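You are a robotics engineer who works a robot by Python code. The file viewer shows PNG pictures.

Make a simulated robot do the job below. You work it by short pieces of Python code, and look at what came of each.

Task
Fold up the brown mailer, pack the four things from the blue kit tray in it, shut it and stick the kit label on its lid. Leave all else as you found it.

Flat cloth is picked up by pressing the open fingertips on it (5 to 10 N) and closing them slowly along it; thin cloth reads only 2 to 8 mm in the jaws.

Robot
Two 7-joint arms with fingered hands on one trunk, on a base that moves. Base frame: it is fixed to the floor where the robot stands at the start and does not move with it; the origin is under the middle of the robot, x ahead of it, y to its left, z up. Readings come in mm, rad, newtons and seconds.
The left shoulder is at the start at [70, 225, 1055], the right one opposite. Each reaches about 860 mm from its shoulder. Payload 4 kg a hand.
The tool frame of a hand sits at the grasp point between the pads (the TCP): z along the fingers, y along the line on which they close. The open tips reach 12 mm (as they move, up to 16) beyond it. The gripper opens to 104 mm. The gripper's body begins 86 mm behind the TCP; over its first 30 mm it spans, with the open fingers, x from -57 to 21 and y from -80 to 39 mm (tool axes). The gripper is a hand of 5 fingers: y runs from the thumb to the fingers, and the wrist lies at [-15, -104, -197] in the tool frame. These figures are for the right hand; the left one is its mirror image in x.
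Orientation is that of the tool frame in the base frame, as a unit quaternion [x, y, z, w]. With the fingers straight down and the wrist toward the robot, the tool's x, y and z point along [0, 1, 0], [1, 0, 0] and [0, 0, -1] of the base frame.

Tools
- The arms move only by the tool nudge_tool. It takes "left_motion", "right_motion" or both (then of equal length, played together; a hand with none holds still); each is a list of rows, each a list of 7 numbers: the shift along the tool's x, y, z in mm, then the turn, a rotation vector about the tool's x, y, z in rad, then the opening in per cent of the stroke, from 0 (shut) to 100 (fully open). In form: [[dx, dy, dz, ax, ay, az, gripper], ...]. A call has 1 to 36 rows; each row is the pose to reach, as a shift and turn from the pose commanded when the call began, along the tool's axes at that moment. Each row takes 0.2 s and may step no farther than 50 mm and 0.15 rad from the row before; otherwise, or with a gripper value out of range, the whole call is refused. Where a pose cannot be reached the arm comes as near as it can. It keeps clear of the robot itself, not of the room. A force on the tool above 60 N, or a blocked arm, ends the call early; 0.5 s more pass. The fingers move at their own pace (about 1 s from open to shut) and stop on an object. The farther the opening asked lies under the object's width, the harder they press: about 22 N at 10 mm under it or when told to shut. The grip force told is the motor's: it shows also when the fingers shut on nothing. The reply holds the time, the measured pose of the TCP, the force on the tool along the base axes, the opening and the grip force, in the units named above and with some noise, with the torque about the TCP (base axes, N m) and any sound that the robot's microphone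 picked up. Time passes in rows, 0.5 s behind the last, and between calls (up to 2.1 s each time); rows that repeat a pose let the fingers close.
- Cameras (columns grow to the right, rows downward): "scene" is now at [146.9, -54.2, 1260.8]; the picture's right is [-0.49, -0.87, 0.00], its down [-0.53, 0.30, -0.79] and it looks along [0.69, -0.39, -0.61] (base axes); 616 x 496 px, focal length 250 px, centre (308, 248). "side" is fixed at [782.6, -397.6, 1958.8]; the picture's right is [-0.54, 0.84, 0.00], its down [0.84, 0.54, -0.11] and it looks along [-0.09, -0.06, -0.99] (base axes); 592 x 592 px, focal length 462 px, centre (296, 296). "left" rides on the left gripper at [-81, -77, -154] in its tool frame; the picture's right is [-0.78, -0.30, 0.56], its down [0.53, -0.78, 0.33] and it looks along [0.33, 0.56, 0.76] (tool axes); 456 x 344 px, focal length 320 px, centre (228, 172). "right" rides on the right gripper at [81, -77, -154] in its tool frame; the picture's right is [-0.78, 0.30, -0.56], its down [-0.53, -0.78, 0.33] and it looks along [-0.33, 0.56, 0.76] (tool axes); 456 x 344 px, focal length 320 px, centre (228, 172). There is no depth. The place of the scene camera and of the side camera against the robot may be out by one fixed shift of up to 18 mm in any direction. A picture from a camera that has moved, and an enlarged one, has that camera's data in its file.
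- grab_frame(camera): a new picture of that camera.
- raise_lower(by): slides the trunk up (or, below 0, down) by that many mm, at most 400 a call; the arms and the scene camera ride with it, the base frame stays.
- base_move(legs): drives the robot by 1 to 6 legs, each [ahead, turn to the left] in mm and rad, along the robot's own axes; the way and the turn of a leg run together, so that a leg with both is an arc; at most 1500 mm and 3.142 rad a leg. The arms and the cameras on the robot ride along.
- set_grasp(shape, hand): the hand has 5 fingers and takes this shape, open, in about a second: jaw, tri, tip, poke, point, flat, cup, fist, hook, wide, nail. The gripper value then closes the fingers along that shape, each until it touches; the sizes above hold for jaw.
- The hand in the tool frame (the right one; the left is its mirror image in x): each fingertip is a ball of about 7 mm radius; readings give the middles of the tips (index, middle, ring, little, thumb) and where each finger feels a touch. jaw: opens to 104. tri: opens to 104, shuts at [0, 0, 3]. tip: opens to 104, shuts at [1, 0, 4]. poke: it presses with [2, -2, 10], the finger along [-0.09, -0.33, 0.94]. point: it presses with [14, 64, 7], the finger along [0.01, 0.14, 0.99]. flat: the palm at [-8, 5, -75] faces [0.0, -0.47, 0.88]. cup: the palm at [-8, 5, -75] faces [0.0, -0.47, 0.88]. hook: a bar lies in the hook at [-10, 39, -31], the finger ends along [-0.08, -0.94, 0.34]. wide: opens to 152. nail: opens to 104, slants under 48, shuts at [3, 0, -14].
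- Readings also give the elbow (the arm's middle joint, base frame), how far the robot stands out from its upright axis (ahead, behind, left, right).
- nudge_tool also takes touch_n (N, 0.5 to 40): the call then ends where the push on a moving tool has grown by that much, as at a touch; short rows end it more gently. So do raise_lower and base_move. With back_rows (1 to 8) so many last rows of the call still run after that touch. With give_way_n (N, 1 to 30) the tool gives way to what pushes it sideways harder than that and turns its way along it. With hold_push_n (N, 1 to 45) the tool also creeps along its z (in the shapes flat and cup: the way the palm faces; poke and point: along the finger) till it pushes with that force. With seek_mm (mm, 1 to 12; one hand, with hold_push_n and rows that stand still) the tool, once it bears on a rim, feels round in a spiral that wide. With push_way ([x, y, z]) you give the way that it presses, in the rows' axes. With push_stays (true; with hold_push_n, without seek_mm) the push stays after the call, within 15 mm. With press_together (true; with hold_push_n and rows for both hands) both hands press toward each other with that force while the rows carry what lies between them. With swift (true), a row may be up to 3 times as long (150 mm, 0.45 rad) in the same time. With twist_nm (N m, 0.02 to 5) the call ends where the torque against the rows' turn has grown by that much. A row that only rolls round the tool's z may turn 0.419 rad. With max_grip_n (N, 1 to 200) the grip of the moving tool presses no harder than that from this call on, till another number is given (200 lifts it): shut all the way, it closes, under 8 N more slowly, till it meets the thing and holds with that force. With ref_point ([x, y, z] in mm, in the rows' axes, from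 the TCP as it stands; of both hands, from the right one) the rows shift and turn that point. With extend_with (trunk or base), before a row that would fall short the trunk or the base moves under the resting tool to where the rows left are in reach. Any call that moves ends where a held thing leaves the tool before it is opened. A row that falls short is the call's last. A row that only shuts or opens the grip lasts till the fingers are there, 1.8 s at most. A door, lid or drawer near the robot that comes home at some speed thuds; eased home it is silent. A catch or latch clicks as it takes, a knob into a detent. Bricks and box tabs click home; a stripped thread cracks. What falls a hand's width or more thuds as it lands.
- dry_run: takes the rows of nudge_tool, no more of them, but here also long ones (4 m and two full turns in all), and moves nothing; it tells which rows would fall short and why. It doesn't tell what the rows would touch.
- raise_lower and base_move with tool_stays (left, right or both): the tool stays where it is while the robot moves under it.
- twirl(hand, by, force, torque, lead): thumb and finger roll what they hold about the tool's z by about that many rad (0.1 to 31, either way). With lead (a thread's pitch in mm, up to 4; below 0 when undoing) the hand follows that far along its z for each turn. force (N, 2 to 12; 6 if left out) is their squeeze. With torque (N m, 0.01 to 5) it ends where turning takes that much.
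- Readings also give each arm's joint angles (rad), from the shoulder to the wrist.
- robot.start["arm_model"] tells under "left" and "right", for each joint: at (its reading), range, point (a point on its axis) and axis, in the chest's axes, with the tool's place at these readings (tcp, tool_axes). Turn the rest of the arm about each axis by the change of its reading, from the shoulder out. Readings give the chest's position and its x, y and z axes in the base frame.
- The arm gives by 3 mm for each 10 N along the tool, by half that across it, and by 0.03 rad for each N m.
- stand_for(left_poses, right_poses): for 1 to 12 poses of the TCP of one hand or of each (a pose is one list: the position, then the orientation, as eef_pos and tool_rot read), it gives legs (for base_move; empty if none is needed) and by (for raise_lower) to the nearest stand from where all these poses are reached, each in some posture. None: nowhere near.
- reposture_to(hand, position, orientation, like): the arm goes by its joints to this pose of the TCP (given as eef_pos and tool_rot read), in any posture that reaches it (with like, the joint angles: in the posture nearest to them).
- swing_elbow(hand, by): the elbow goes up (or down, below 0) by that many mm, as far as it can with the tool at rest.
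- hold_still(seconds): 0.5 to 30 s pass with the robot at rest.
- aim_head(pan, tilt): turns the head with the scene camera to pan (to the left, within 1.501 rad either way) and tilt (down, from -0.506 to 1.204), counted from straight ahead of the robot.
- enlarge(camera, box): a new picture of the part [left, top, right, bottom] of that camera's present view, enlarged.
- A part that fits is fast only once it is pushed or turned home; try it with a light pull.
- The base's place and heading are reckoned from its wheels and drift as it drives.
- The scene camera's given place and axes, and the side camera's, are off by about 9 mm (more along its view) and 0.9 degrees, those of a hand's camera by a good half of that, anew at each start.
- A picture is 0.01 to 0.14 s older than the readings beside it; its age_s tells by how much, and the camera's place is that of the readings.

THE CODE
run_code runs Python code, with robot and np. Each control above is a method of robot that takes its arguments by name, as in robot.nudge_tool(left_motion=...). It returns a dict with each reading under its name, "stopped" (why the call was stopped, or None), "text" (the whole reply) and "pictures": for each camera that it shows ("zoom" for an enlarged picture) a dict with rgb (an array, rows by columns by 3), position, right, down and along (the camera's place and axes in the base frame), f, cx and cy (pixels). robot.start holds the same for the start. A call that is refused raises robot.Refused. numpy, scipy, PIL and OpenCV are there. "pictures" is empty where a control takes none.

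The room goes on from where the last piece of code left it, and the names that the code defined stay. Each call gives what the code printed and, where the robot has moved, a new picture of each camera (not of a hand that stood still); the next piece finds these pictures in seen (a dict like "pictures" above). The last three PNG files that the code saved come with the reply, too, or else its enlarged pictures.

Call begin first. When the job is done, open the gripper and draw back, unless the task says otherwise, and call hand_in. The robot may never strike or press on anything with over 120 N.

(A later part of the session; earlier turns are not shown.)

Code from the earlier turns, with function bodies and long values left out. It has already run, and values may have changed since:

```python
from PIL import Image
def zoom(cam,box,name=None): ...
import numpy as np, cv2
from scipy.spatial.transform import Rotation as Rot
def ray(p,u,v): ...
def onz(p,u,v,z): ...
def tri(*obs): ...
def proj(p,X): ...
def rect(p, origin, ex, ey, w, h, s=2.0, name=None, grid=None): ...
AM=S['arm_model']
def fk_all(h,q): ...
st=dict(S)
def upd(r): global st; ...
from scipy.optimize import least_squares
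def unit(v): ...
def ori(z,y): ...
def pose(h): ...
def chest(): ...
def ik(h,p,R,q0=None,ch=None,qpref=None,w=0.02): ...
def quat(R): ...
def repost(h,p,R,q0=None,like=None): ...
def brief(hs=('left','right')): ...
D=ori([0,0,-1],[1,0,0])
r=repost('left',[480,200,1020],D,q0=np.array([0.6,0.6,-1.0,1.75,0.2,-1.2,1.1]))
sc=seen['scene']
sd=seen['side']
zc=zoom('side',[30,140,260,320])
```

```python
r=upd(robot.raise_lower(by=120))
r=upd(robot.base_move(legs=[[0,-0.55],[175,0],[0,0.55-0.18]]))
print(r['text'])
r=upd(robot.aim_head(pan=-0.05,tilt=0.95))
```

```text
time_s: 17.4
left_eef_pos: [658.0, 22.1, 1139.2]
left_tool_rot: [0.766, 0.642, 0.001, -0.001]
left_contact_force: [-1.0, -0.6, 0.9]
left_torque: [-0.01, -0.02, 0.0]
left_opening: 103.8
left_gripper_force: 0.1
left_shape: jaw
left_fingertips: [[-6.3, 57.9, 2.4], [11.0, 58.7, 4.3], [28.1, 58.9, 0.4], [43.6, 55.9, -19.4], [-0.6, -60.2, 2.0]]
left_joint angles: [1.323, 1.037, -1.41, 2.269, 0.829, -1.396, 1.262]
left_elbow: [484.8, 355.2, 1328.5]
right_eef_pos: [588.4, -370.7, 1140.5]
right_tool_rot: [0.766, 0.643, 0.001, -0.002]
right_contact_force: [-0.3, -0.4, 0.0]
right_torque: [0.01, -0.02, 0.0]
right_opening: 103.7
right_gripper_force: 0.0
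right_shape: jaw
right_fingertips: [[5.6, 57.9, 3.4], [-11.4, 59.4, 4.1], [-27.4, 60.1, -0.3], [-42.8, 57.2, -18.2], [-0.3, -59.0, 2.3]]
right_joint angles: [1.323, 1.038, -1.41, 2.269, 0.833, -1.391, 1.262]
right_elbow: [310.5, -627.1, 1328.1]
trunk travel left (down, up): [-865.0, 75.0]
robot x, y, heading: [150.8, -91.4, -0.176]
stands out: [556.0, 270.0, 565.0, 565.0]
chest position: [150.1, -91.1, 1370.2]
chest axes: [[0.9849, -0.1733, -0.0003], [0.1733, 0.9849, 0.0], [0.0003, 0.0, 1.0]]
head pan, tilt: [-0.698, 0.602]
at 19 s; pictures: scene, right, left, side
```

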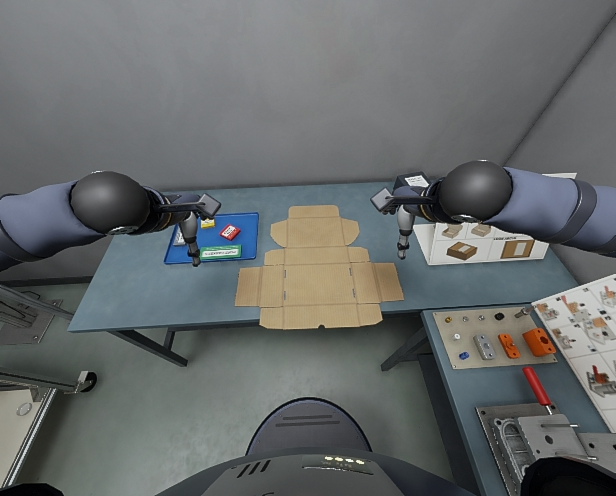

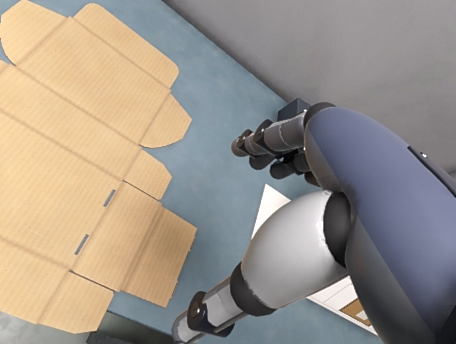

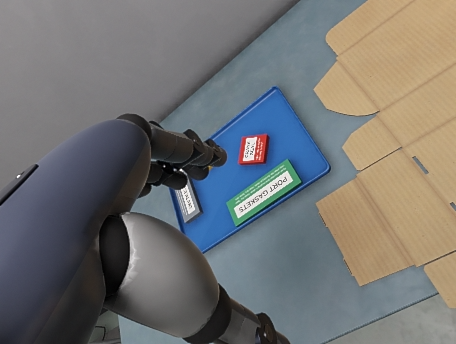

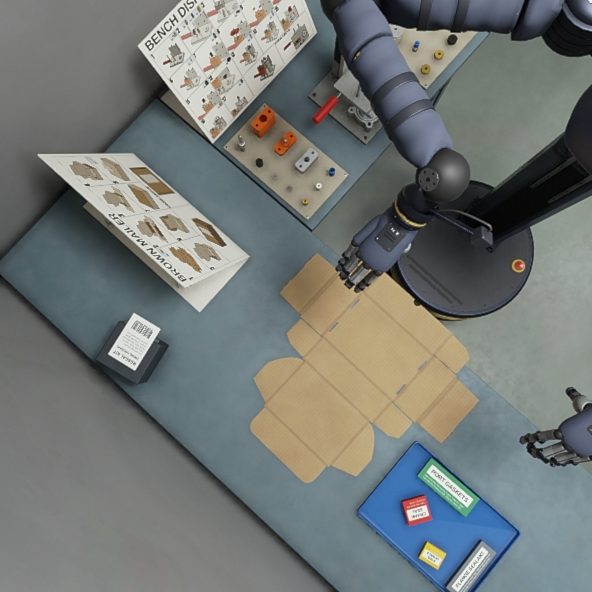

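```python
class Fr:
    def __init__(s,o,th): s.o=np.array(o,float); s.th=th; s.R=Rot.from_euler('z',th).as_matrix()
    def w(s,p): return s.o+np.array(p,float)@s.R.T
    def l(s,p): return (np.array(p,float)-s.o)@s.R
B=Fr([667.3,-227.2,788],np.radians(-10.1))
GR={'left':100.,'right':100.}
def poseB(h):
    p,R=pose(h); return B.l(p),B.R.T@R
def dense(h,wps,step,astep,start=None):
    p0,R0=start if start is not None else poseB(h); g0=GR[h]; segs=[]
    for w in wps:
        p1=np.array(w[0],float) if w[0] is not None else p0
        R1=w[1] if len(w)>1 and w[1] is not None else R0
        g1=w[2] if len(w)>2 and w[2] is not None else g0
        a=np.linalg.norm(Rot.from_matrix(R0.T@R1).as_rotvec())
        n=max(1,int(np.ceil(np.linalg.norm(p1-p0)/step-1e-6)),int(np.ceil(a/astep-1e-6)))
        segs.append([p0,R0,p1,R1,g1,n]);p0,R0,g0=p1,R1,g1
    return segs
def expand(segs):
    out=[]
    for p0,R0,p1,R1,g,n in segs:
        rv=Rot.from_matrix(R0.T@R1).as_rotvec()
        for i in range(1,n+1):
            out.append((p0+(p1-p0)*i/n,R0@Rot.from_rotvec(rv*i/n).as_matrix(),g))
    return out
def torows(base,pts):
    p0,R0=base
    return [[float(x) for x in np.r_[R0.T@(p-p0),Rot.from_matrix(R0.T@R).as_rotvec(),g]] for p,R,g in pts]
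CMD={}
def run(L=None,R=None,step=35,astep=0.12,dry=False,cmd=False,**kw):
    W={h:w for h,w in (('left',L),('right',R)) if w is not None}
    base={h:(CMD[h] if cmd and h in CMD else poseB(h)) for h in W}
    sg={h:dense(h,W[h],step,astep,base[h]) for h in W}
    if len(W)==2:
        assert len(L)==len(R)
        for a,b in zip(sg['left'],sg['right']): a[5]=b[5]=max(a[5],b[5])
    pts={h:expand(sg[h]) for h in W}
    n=len(next(iter(pts.values())))
    if dry:
        idx=np.unique(np.linspace(0,n-1,min(n,36)).round().astype(int))
        r=robot.dry_run(**{h+'_motion':torows(base[h],[pts[h][i] for i in idx]) for h in W});print(r['text']);return r
    for i in range(0,n,36):
        r=upd(robot.nudge_tool(**{h+'_motion':torows(base[h],pts[h][i:i+36]) for h in W},**kw))
        for h in W:
            base[h]=pts[h][i:i+36][-1][:2];GR[h]=pts[h][i:i+36][-1][2];CMD[h]=base[h]
        if r['stopped']:
            for h in W: CMD.pop(h,None)
            break
    extra=[l for l in r['text'].split('\n') if not any(l.startswith(k) for k in ('time_s','left_','right_','trunk travel','robot x','stands out','chest ','head pan'))]
    if extra: print('  >>',' | '.join(extra))
    return r
def go(h,*wps,**kw): return run(**{('L' if h=='left' else 'R'):list(wps)},**kw)
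def tipsB(h):
    p,R=poseB(h); return p+np.array(st[h+'_fingertips'])@R.T
def bb(hs=('left','right')):
    if isinstance(hs,str): hs=(hs,)
    for h in hs:
        p,R=poseB(h)
        print(h,'pB',p,'FB',B.R.T@np.array(st[h+'_contact_force']),'open',st[h+'_opening'],'g',st[h+'_gripper_force'],'q',np.round(st[h+'_joint angles'],2).tolist(),'elb',st[h+'_elbow'])
        for k in st:
            if k.startswith(h) and 'touch' in k and k in LAST: print('   ',k,st[k])
LAST={}
def upd(r):
    global st,LAST
    LAST=r; st={**st,**r}; return r
def shape(h,s):
    r=upd(robot.set_grasp(shape=s,hand=h));GR[h]=100.;return r
def grab(c): return robot.grab_frame(camera=c)['pictures'][c]
def zoomat(cam,X,half,name=None,asp=None):
    p=grab(cam);uv=proj(p,B.w(X));H,Wd=p['rgb'].shape[:2]
    d=(B.w(X)-p['position'])@p['along'];r=half*p['f']/d;ry=r*H/Wd
    box=[max(0,uv[0]-r),max(0,uv[1]-ry),min(Wd,uv[0]+r),min(H,uv[1]+ry)]
    return zoom(cam,box,name)
def tile(ims,name,cols=2):
    ims=[i['rgb'] if isinstance(i,dict) else i for i in ims]
    H=max(i.shape[0] for i in ims);Wd=max(i.shape[1] for i in ims);rows=(len(ims)+cols-1)//cols
    o=np.zeros((H*rows,Wd*cols,3),np.uint8)
    for k,i in enumerate(ims): o[k//cols*H:k//cols*H+i.shape[0],k%cols*Wd:k%cols*Wd+i.shape[1]]=i
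    Image.fromarray(o).save(name)
# right hand: fingers pointing to the left, seen from the side
Rs=ori([0,0.6,-0.8],[0,0.8,0.6])
go('right',([-20,-60,250],ori([0,0,-1],[0.3,1,0])),dry=True)
go('right',([-20,-60,250],ori([0,0,-1],[0.3,1,0])));bb('right')
ims=[]
for s in ['poke','point','nail','flat']:
    shape('right',s);print(s,st['right_fingertips'],st['right_opening'])
    ims.append(zoomat('scene',poseB('right')[0]+[0,-30,60],150))
tile(ims,'a.png')
```

```text
every row is in reach
right fingertips at the last pose, as now bent (base frame): [[658.0, -229.0, 1034.0], [674.0, -236.0, 1033.0], [689.0, -243.0, 1037.0], [701.0, -252.0, 1056.0], [611.0, -336.0, 1035.0]]
  >> right joints allow a turn about the tool's z of: [3.142, -2.618]
right pB [-19.1 -60.  248.9] FB [-0.3  0.4 -0.3] open 103.7 g 0.0 q [1.24, 0.79, -1.54, 1.73, 1.57, -0.81, -0.45] elb [371.4, -580.8, 1291.5]
poke [[2.3, 5.3, 5.1], [-8.9, -2.8, -45.2], [-25.3, -6.4, -52.0], [-37.8, -8.1, -56.3], [11.9, 0.9, -38.5]] 0.1
point [[14.1, 66.2, -1.4], [-9.7, -7.5, -55.7], [-24.4, -11.0, -56.2], [-37.4, -10.7, -59.4], [18.9, 32.4, -27.4]] 0.1
nail [[0.4, 59.2, 2.2], [-9.7, -3.9, -47.6], [-25.7, -8.2, -58.0], [-35.8, -8.9, -61.8], [2.0, -54.8, 3.3]] 92.1
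flat [[11.2, 93.6, -19.1], [-10.7, 98.9, -13.5], [-32.9, 92.1, -17.7], [-53.5, 66.6, -28.2], [47.5, 52.2, -45.2]] 0.0
at 27 s; pictures: scene, right, side, a.png
```

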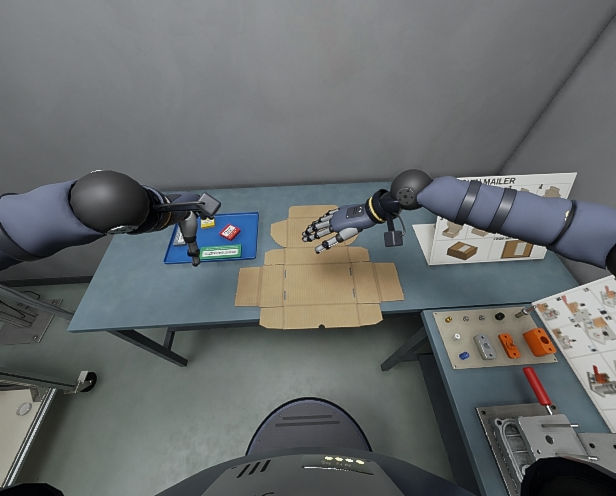

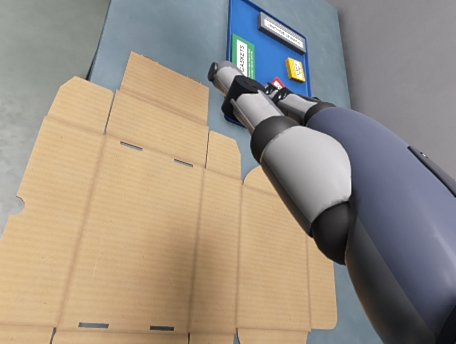

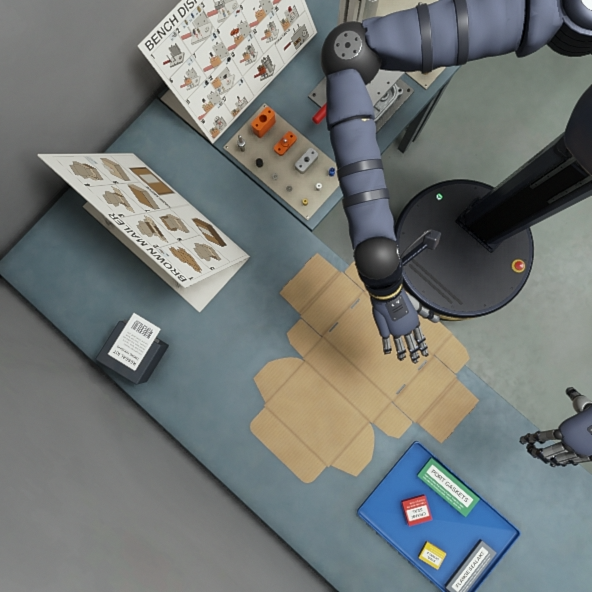

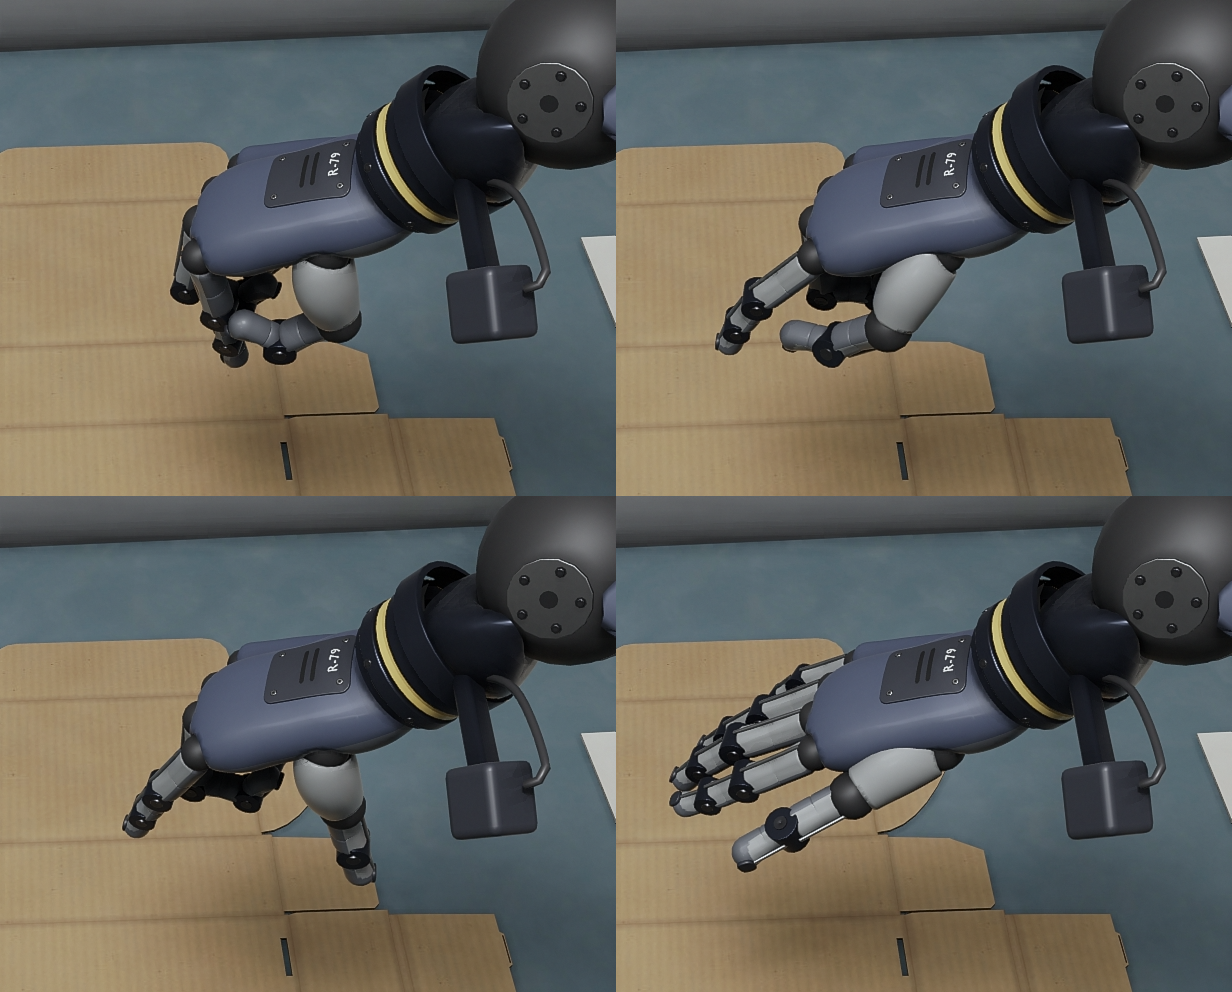

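```python
shape('right','jaw')
cp=B.l(grab('scene')['position']);print(cp)
P=np.array([-60,20,330.]);x=unit(cp-(P+[0,-70,0]));a=unit(np.array([0,1,0])-x*x[1]);b=np.cross(x,a)
Rs=np.stack([x,.6*a-.8*b,.8*a+.6*b],1)
go('right',(P,Rs),dry=True)
go('right',(P,Rs));bb('right')
def prof(label,xoff=5):
    p,R=pose('right')
    z=zoomat('scene',poseB('right')[0]+poseB('right')[1]@[0,0,-60],150)
    s=2.4
    im=rect(z,p+R@[xoff,120,-170],-R[:,1],R[:,2],240,200,s).copy()
    for y in range(-120,121,20):
        c_=int((120-y)*s);cv2.line(im,(c_,0),(c_,8),(255,255,0),1);cv2.putText(im,str(y),(c_-10,20),0,.35,(255,255,0))
        for zz in range(-160,30,20): cv2.circle(im,(c_,int((zz+170)*s)),1,(255,255,0),-1)
    for zz in range(-160,30,20): cv2.putText(im,str(zz),(0,int((zz+170)*s)),0,.35,(255,255,0))
    for t in st['right_fingertips']: cv2.circle(im,(int((120-t[1])*s),int((t[2]+170)*s)),int(7*s),(255,0,0),1)
    cv2.putText(im,label,(400,470),0,.6,(255,255,255))
    print(label,st['right_opening'],st['right_fingertips'])
    return im
ims=[prof('jaw100')]
for g in [50,0]:
    go('right',(None,None,g));ims.append(prof('jaw%d'%g))
for s in ['poke','point']:
    shape('right',s);ims.append(prof(s))
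shape('right','tip');go('right',(None,None,0));ims.append(prof('tip0'))
tile(ims,'a.png',3)
ims=[]
shape('right','nail')
for g in [60,40,20,0]:
    go('right',(None,None,g));ims.append(prof('nail%d'%g))
for s in ['hook','flat']:
    shape('right',s);ims.append(prof(s))
tile(ims,'b.png',3)
```

```text
[-391.9   39.1  756.9]
every row is in reach
right fingertips at the last pose, as now bent (base frame): [[653.0, -166.0, 1146.0], [662.0, -169.0, 1132.0], [673.0, -177.0, 1122.0], [684.0, -198.0, 1118.0], [563.0, -223.0, 1094.0]]
  >> right joints allow a turn about the tool's z of: [3.665, -2.269]
right pB [-61.3  19.2 330.3] FB [ 0.2 -0.1 -0.7] open 101.6 g 0.1 q [0.78, 0.78, -1.11, 1.63, 2.52, -0.71, -0.68] elb [318.4, -574.1, 1197.8]
jaw100 101.6 [[4.7, 58.5, 2.9], [-10.9, 59.2, 3.8], [-26.7, 59.5, 0.2], [-43.3, 56.8, -19.3], [-0.4, -59.0, 1.8]]
  >> right joints allow a turn about the tool's z of: [3.665, -2.269]
jaw50 51.0 [[6.6, 33.5, 4.1], [-10.4, 33.3, 3.9], [-27.3, 34.1, 0.3], [-42.4, 35.8, -12.6], [-0.2, -33.1, 2.7]]
  >> right joints allow a turn about the tool's z of: [3.665, -2.269]
jaw0 0.0 [[5.8, 4.0, 4.0], [-10.3, 2.6, 4.3], [-26.6, 4.0, 0.3], [-43.2, 6.0, -12.2], [0.6, -5.2, 3.3]]
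poke 0.0 [[1.5, 7.5, 5.0], [-8.3, -3.8, -41.8], [-24.9, -6.2, -51.1], [-38.9, -9.1, -55.8], [9.7, 1.1, -39.6]]
point 0.0 [[13.9, 64.1, -0.6], [-9.1, -6.5, -54.6], [-25.0, -9.4, -58.7], [-36.9, -10.8, -60.4], [19.1, 33.1, -27.0]]
  >> right joints allow a turn about the tool's z of: [3.665, -2.269]
tip0 0.3 [[1.7, 2.8, 4.4], [-8.9, -4.3, -46.8], [-25.0, -7.5, -54.8], [-35.8, -8.8, -62.2], [0.1, -7.8, 3.9]]
  >> right joints allow a turn about the tool's z of: [3.665, -2.269]
nail60 63.8 [[-0.4, 35.1, -1.1], [-8.4, -3.6, -48.3], [-24.9, -6.6, -56.2], [-36.0, -7.8, -61.4], [0.5, -36.7, -3.3]]
  >> right joints allow a turn about the tool's z of: [3.665, -2.269]
nail40 41.4 [[1.1, 27.9, -13.7], [-8.3, -3.4, -47.4], [-25.1, -8.4, -55.4], [-36.0, -7.8, -61.4], [1.1, -28.7, -15.0]]
  >> right joints allow a turn about the tool's z of: [3.665, -2.269]
nail20 21.4 [[3.1, 17.6, -13.8], [-8.0, -3.7, -47.1], [-25.1, -6.8, -54.5], [-36.0, -7.8, -61.4], [1.6, -18.8, -15.9]]
  >> right joints allow a turn about the tool's z of: [3.665, -2.269]
nail0 0.0 [[4.1, 5.0, -13.5], [-8.0, -3.7, -47.1], [-25.1, -6.8, -54.5], [-36.0, -7.8, -61.4], [3.2, -7.0, -14.3]]
hook 40.2 [[7.7, 34.6, -15.8], [-10.4, 38.9, -10.0], [-27.6, 34.9, -14.0], [-47.5, 25.1, -27.9], [49.4, 49.2, -42.1]]
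flat 96.1 [[12.2, 92.8, -20.9], [-11.4, 103.3, -16.7], [-32.3, 91.3, -17.9], [-54.1, 69.7, -30.7], [41.7, 55.9, -46.8]]
at 52 s; pictures: scene, right, side, a.png, b.png
```

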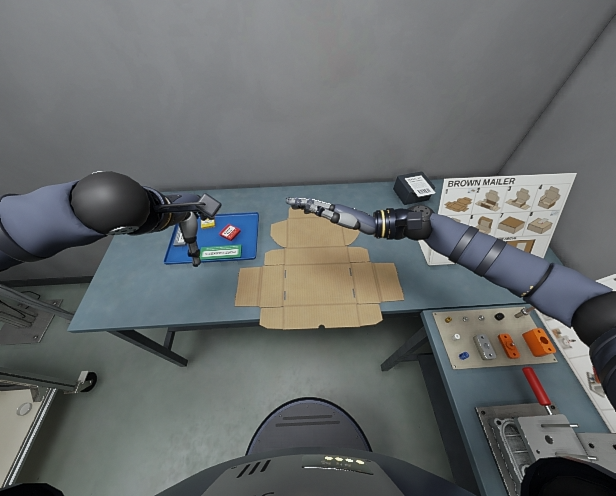

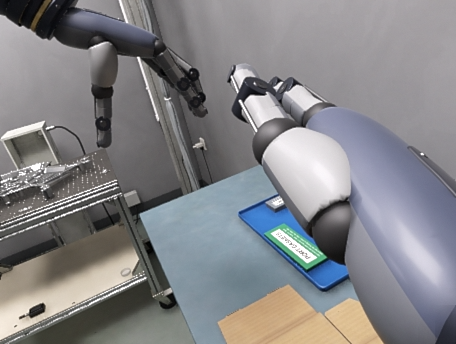

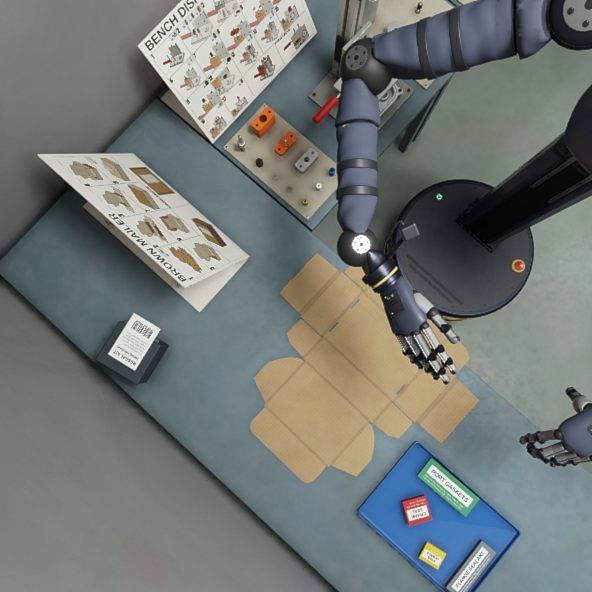

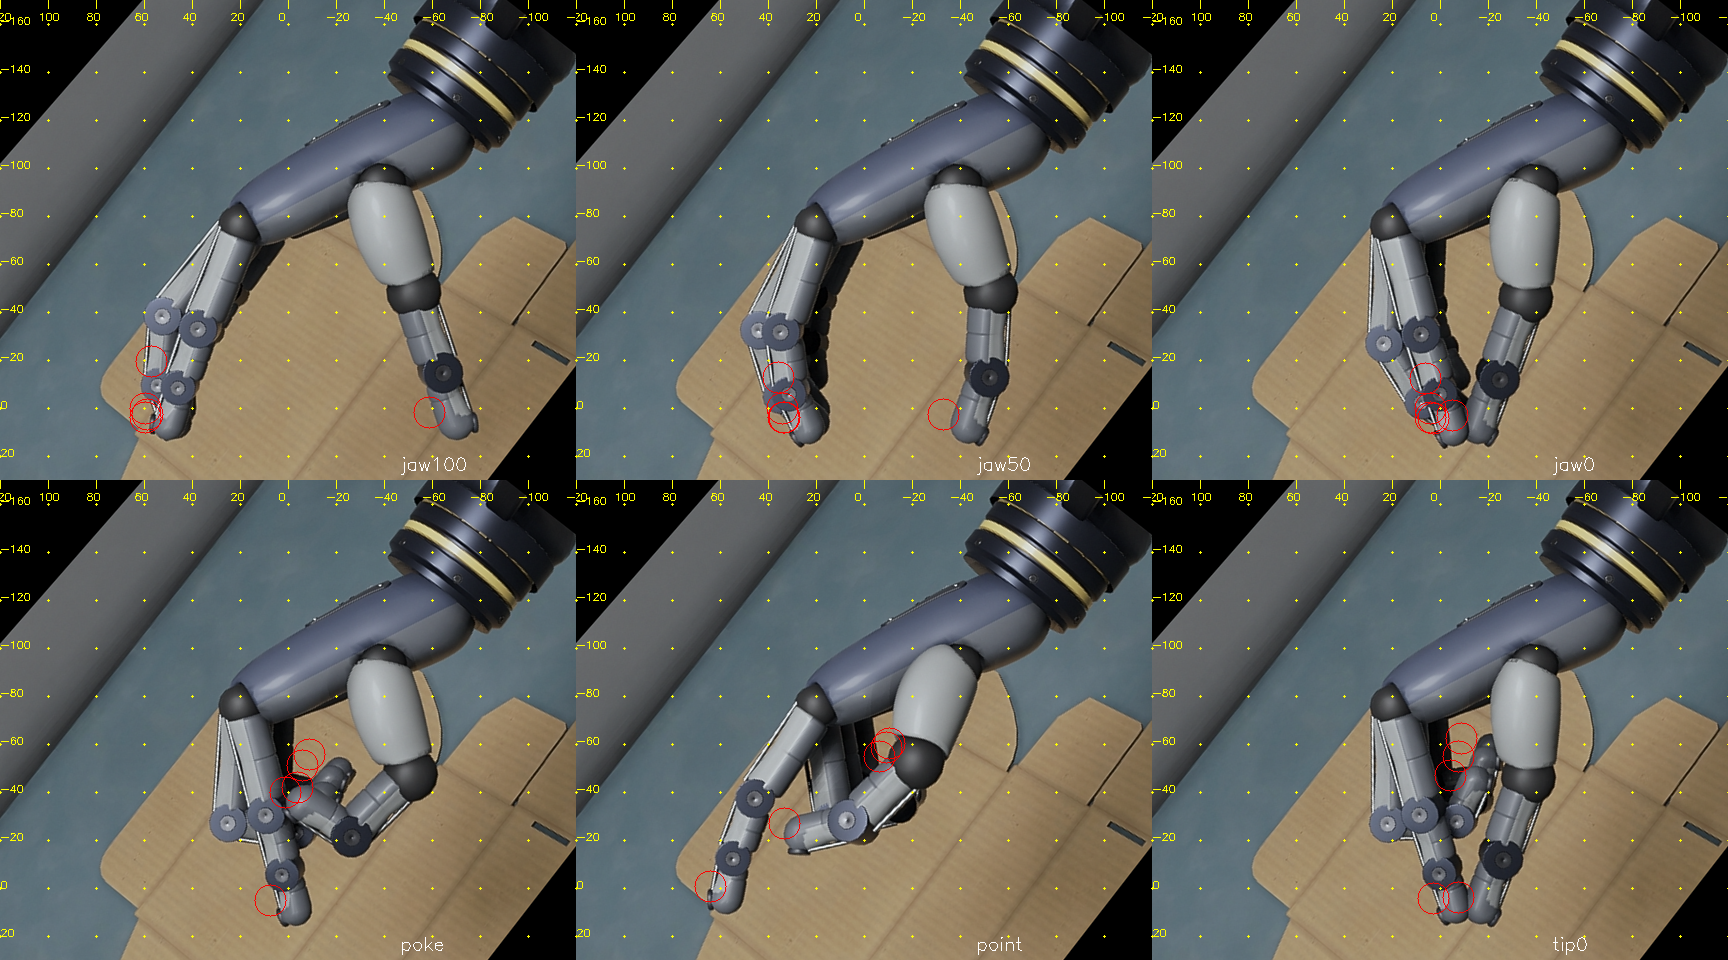

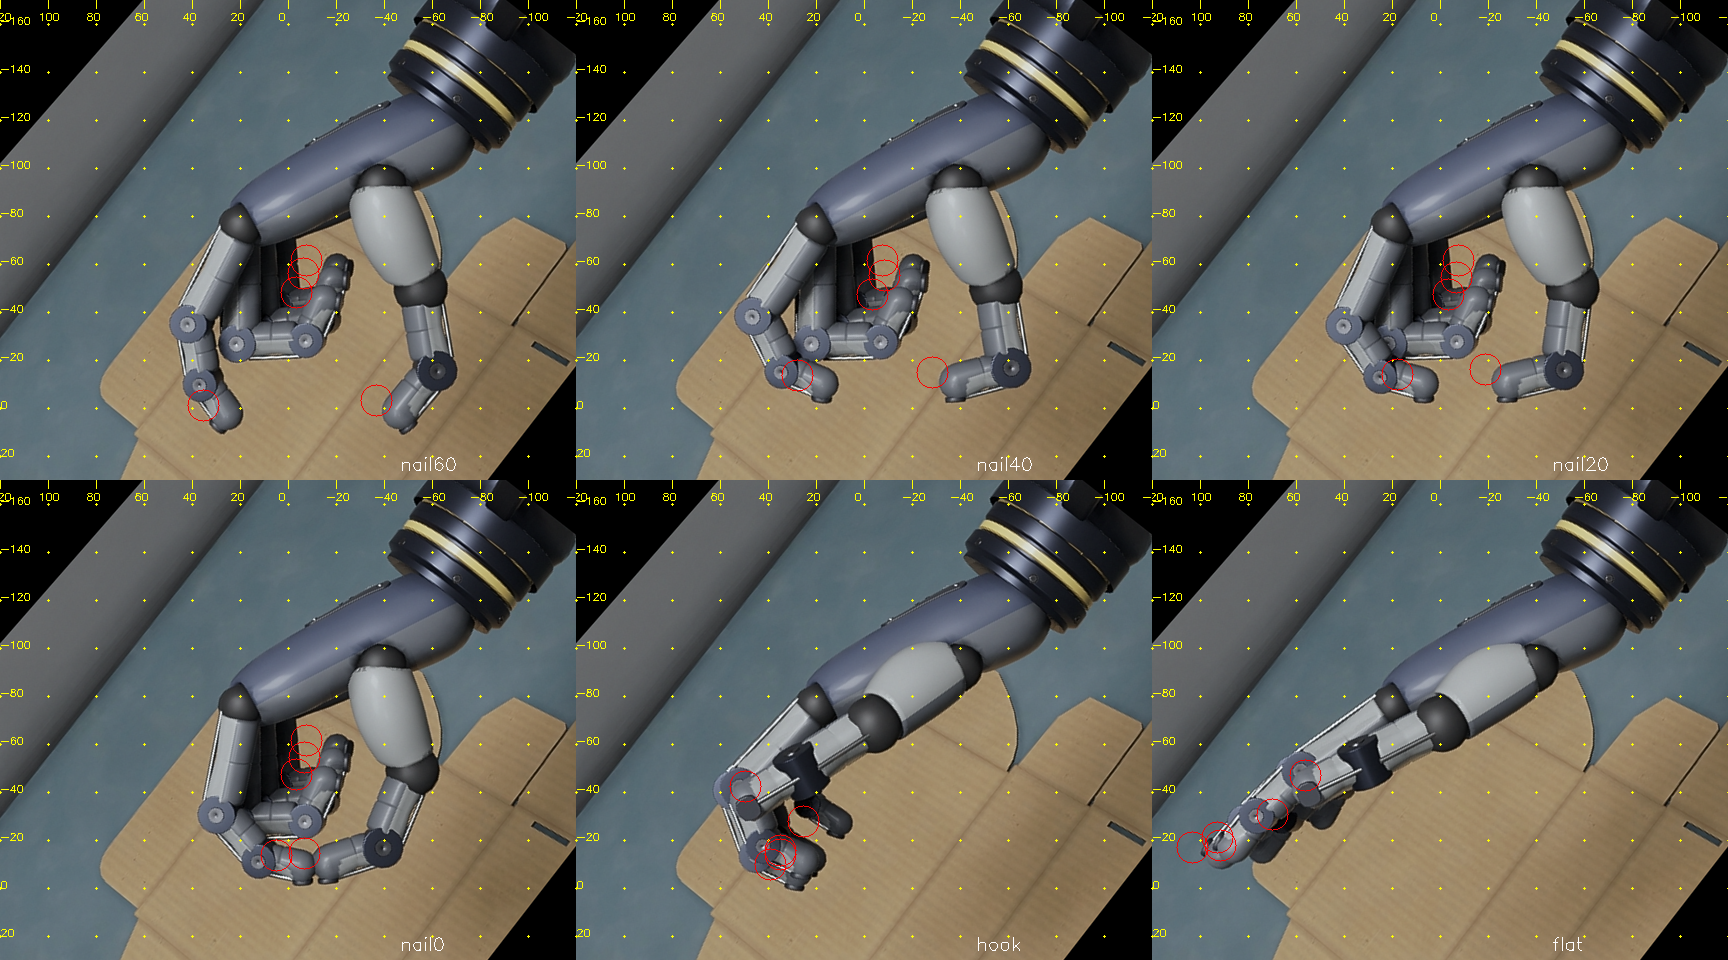

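```python
def Rz(d): return Rot.from_euler('z',d,degrees=True).as_matrix()
def Rx(d): return Rot.from_euler('x',d,degrees=True).as_matrix()
def Ry(d): return Rot.from_euler('y',d,degrees=True).as_matrix()
shape('right','poke');shape('left','poke')
VIEWS=[]
def rec(cam):
    p=dict(grab(cam));p['cam']=cam
    if cam in('left','right'): p['tool']=pose(cam)
    VIEWS.append(p);return p
def still(t=0.5): return upd(robot.hold_still(seconds=t))
go('right',([0,-60,200],Rz(30)@D));go('right',([0,-40,40],None))
r=go('right',([0,-40,0],None),touch_n=2,step=5);print(r['text']);print(tipsB('right'))
go('right',([0,-40,60],None))
for P,yaw in [([0,-100,120],0),([0,-120,200],30),([0,-100,120],60),([0,-60,180],85),([60,-140,220],-15),([150,-120,160],40),([-40,-40,100],20)]:
    go('right',(P,Rz(yaw)@D));still();rec('right');bb('right')
tile(VIEWS,'a.png',4)
```

```text
>> right joints allow a turn about the tool's z of: [2.443, -0.349]
  >> right joints allow a turn about the tool's z of: [2.269, -0.524]
  >> right joints allow a turn about the tool's z of: [1.92, -0.524] | stopped in row 8 (right hand): the force on the tool changed by as much as was asked; the commanded pose now lies on the row's line, as far along as the tool got
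time_s: 61.1
left_eef_pos: [658.0, 22.3, 1139.3]
left_tool_rot: [0.766, 0.642, 0.001, -0.001]
left_contact_force: [-0.2, -0.3, 0.0]
left_torque: [-0.01, 0.01, 0.01]
left_opening: 0.0
left_gripper_force: 0.0
left_shape: poke
left_fingertips: [[-2.2, -0.2, 3.6], [8.8, -3.7, -46.5], [24.6, -8.3, -54.6], [36.8, -9.2, -62.1], [-6.9, -3.4, -40.4]]
left_joint angles: [1.325, 1.037, -1.41, 2.269, 0.829, -1.396, 1.262]
left_elbow: [480.7, 357.3, 1325.4]
right_eef_pos: [661.4, -266.7, 789.9]
right_tool_rot: [0.574, 0.819, -0.002, 0.0]
right_contact_force: [-0.4, -0.1, 0.4]
right_torque: [-0.02, -0.03, 0.0]
right_opening: 0.0
right_gripper_force: 0.0
right_shape: poke
right_fingertips: [[4.3, -11.1, -2.0], [-9.0, -4.2, -46.8], [-24.9, -6.8, -55.5], [-36.9, -8.4, -62.0], [15.5, 8.0, -39.2]]
right_joint angles: [0.89, 0.449, -1.759, 1.241, 0.368, -0.473, 1.042]
right_elbow: [393.8, -490.5, 1172.1]
right joints allow a turn about the tool's z of: [1.92, -0.524]
trunk travel left (down, up): [-865.0, 75.0]
robot x, y, heading: [150.8, -91.4, -0.176]
stands out: [586.0, 270.0, 565.0, 425.0]
chest position: [150.4, -91.1, 1369.9]
chest axes: [[0.9849, -0.1733, -0.0003], [0.1733, 0.9849, -0.0001], [0.0003, 0.0, 1.0]]
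head pan, tilt: [-0.049, 0.951]
stopped in row 8 (right hand): the force on the tool changed by as much as was asked; the commanded pose now lies on the row's line, as far along as the tool got
[[-10.6 -41.8   3.9]
 [  2.1 -49.6  48.7]
 [  7.8 -64.7  57.5]
 [ 12.4 -75.8  64. ]
 [  0.3 -22.4  41. ]]
  >> right joints allow a turn about the tool's z of: [2.443, -0.349]
  >> right joints allow a turn about the tool's z of: [2.443, -0.873]
right pB [  -0.  -103.1  120.1] FB [ 0.5  0.3 -0.2] open 0.0 g 0.0 q [0.93, 0.69, -1.56, 1.72, 0.33, -1.06, 1.4] elb [355.7, -555.5, 1209.1]
  >> right joints allow a turn about the tool's z of: [2.618, -0.349]
right pB [   0.7 -118.6  201.2] FB [-0.2 -0.   0.3] open 0.0 g 0.0 q [1.2, 0.88, -1.67, 1.83, 0.79, -0.74, 0.74] elb [347.0, -597.6, 1285.1]
  >> right joints allow a turn about the tool's z of: [0.0, 0.0]
right pB [  -1.  -101.1  119.5] FB [-1.1 -0.2 -0.6] open 0.0 g 0.0 q [1.24, 0.72, -1.92, 1.48, 1.61, -0.37, -0.39] elb [383.8, -566.4, 1278.0]
  >> right joints allow a turn about the tool's z of: [0.349, -2.269]
right pB [ -1.2 -58.5 180.4] FB [-0.6 -0.1  0.1] open 0.0 g 0.0 q [1.26, 0.65, -1.74, 1.42, 1.94, -0.73, -0.99] elb [407.4, -551.6, 1285.2]
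  >> right joints allow a turn about the tool's z of: [2.443, -0.873]
right pB [  61.8 -141.   219.8] FB [-0.1  0.6  0.4] open 0.0 g 0.0 q [1.28, 0.7, -1.69, 1.7, 0.63, -1.21, 1.53] elb [399.9, -564.2, 1292.2]
  >> right joints allow a turn about the tool's z of: [0.0, -0.524]
right pB [ 149.9 -118.9  162.2] FB [ 1.1 -0.3 -0.3] open 0.0 g 0.1 q [1.24, 0.49, -1.71, 0.96, 1.7, -0.53, -0.32] elb [434.8, -511.8, 1273.1]
  >> right joints allow a turn about the tool's z of: [2.443, -0.873]
right pB [-40.2 -40.4  99.4] FB [-0.5 -0.3  0.5] open 0.0 g 0.0 q [0.96, 0.62, -1.71, 1.73, 0.31, -0.89, 1.26] elb [372.2, -540.0, 1206.0]
at 79 s; pictures: scene, right, left, side, a.png
```

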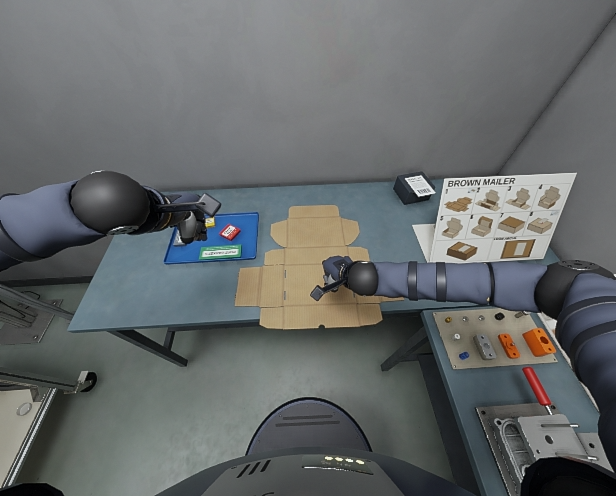

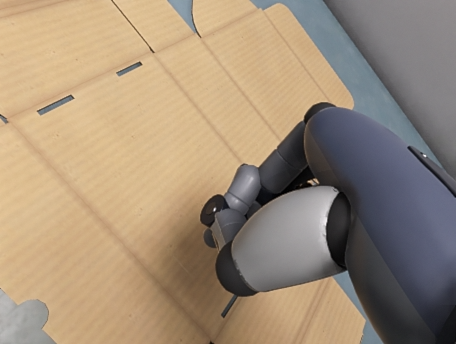

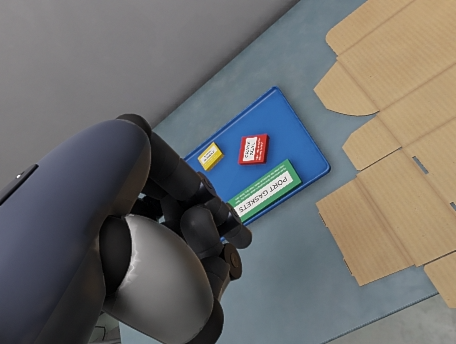

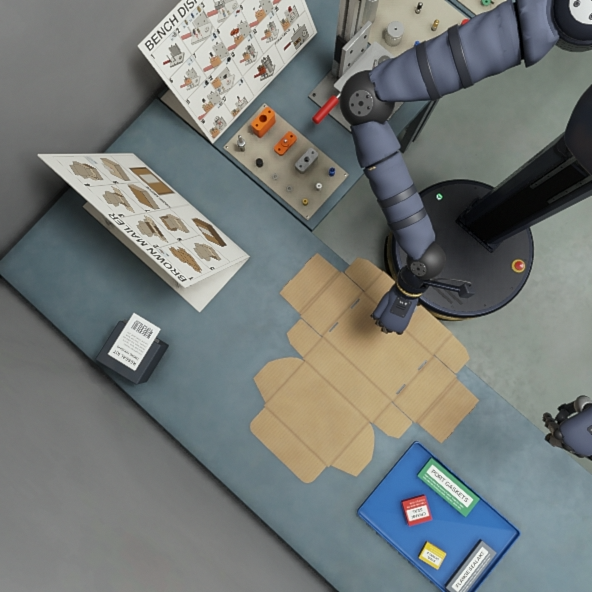

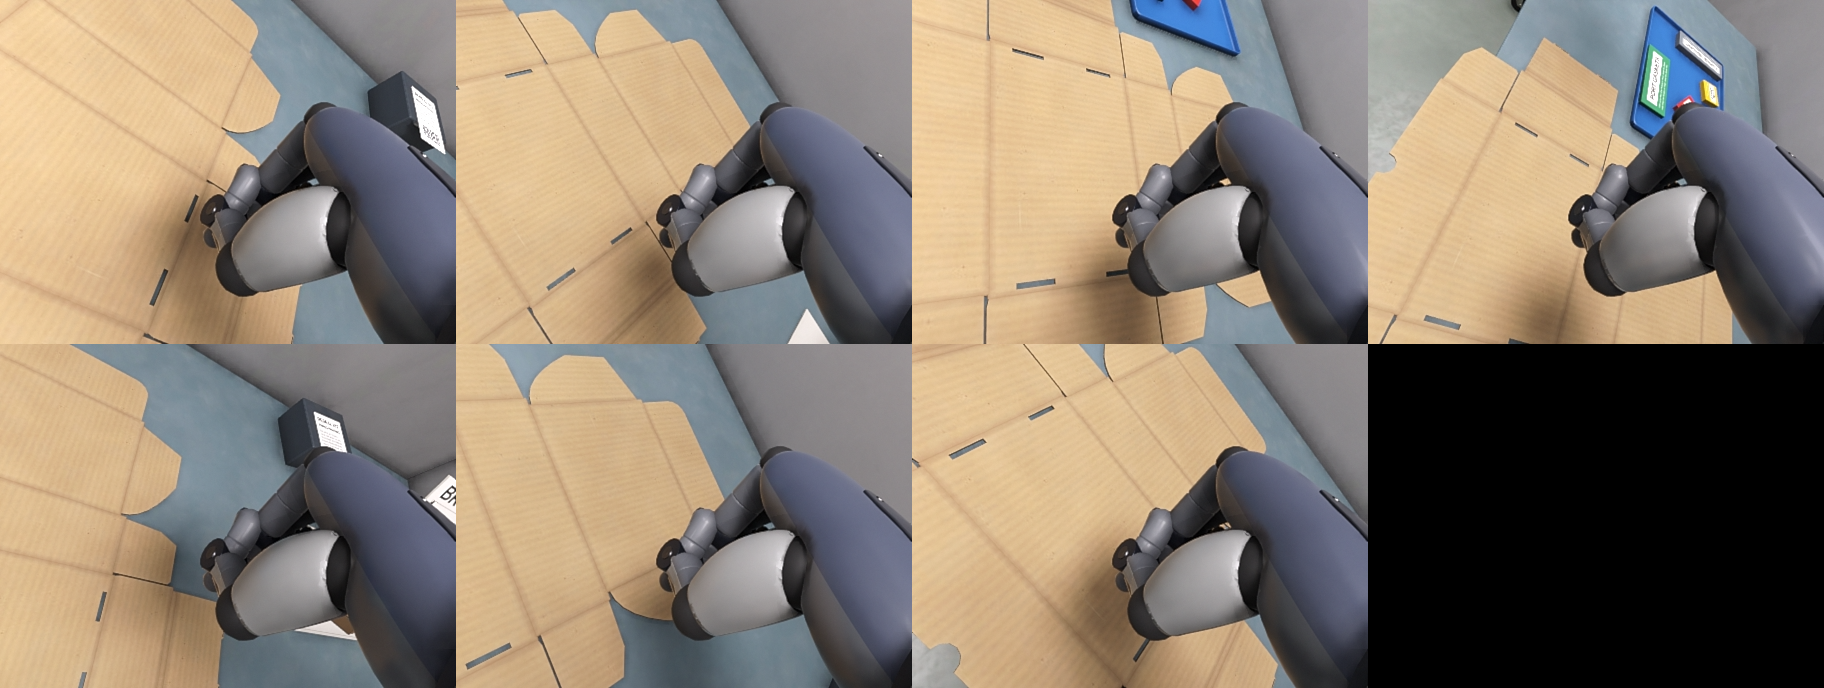

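```python
import inspect
def extras(r):
    extra=[l for l in r['text'].split('\n') if not any(l.startswith(k) for k in ('time_s','left_','right_','trunk travel','robot x','stands out','chest ','head pan')) and 'joints allow' not in l]
    if extra: print('  >>',' | '.join(extra))
def run(L=None,R=None,step=35,astep=0.12,dry=False,cmd=False,**kw):
    W={h:w for h,w in (('left',L),('right',R)) if w is not None}
    base={h:(CMD[h] if cmd and h in CMD else poseB(h)) for h in W}
    sg={h:dense(h,W[h],step,astep,base[h]) for h in W}
    if len(W)==2:
        assert len(L)==len(R)
        for a,b in zip(sg['left'],sg['right']): a[5]=b[5]=max(a[5],b[5])
    pts={h:expand(sg[h]) for h in W}
    n=len(next(iter(pts.values())))
    if dry:
        idx=np.unique(np.linspace(0,n-1,min(n,36)).round().astype(int))
        r=robot.dry_run(**{h+'_motion':torows(base[h],[pts[h][i] for i in idx]) for h in W})
        print('  dry:',' | '.join(l for l in r['text'].split('\n') if 'fingertips at' not in l));return r
    for i in range(0,n,36):
        r=upd(robot.nudge_tool(**{h+'_motion':torows(base[h],pts[h][i:i+36]) for h in W},**kw))
        extras(r)
        for h in W:
            base[h]=pts[h][i:i+36][-1][:2];GR[h]=pts[h][i:i+36][-1][2];CMD[h]=base[h]
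        if r['stopped']:
            for h in W: CMD.pop(h,None)
            break
    return r
shape('right','hook');shape('left','hook')
for P,yaw in [([-20,-60,150],20),([-20,-150,260],10)]:
    go('right',(P,Rz(yaw)@D));still();rec('right')
go('right',([-60,-260,260],Rz(10)@D))
for P,yaw in [([0,100,120],0),([0,120,200],-30),([0,100,120],-60),([0,60,180],-80),([60,140,220],15),([150,120,160],-40),([-40,40,100],-20),([-20,60,150],-20),([-20,150,260],-10)]:
    go('left',(P,Rz(yaw)@D));still();rec('left')
go('left',([-60,260,260],Rz(-10)@D));bb()
for pan,tilt in [(0.4,0.8),(-0.5,0.7),(-0.05,1.15),(-0.05,0.95)]:
    upd(robot.aim_head(pan=pan,tilt=tilt));still()
    p=zoomat('scene',[100,0,0],380);p=dict(p);p['cam']='scene';VIEWS.append(p)
p=dict(zoom('side',[235,240,495,500]));p['cam']='side';VIEWS.append(p)
tile(VIEWS[7:18],'a.png',4);tile(VIEWS[18:],'b.png',3)
```

```text
left pB [-61.5 260.5 259.7] FB [-0.2  0.1  0.2] open 39.7 g 0.0 q [1.33, 1.12, -1.74, 2.2, 0.63, -1.01, 1.2] elb [464.2, 371.6, 1325.4]
right pB [ -58.3 -260.3  259.4] FB [-0.2  0.7  1.4] open 40.0 g 0.0 q [1.24, 1.34, -1.64, 2.13, 0.77, -0.82, 0.93] elb [214.9, -651.1, 1338.9]
at 116 s; pictures: scene, right, left, side, a.png, b.png
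```

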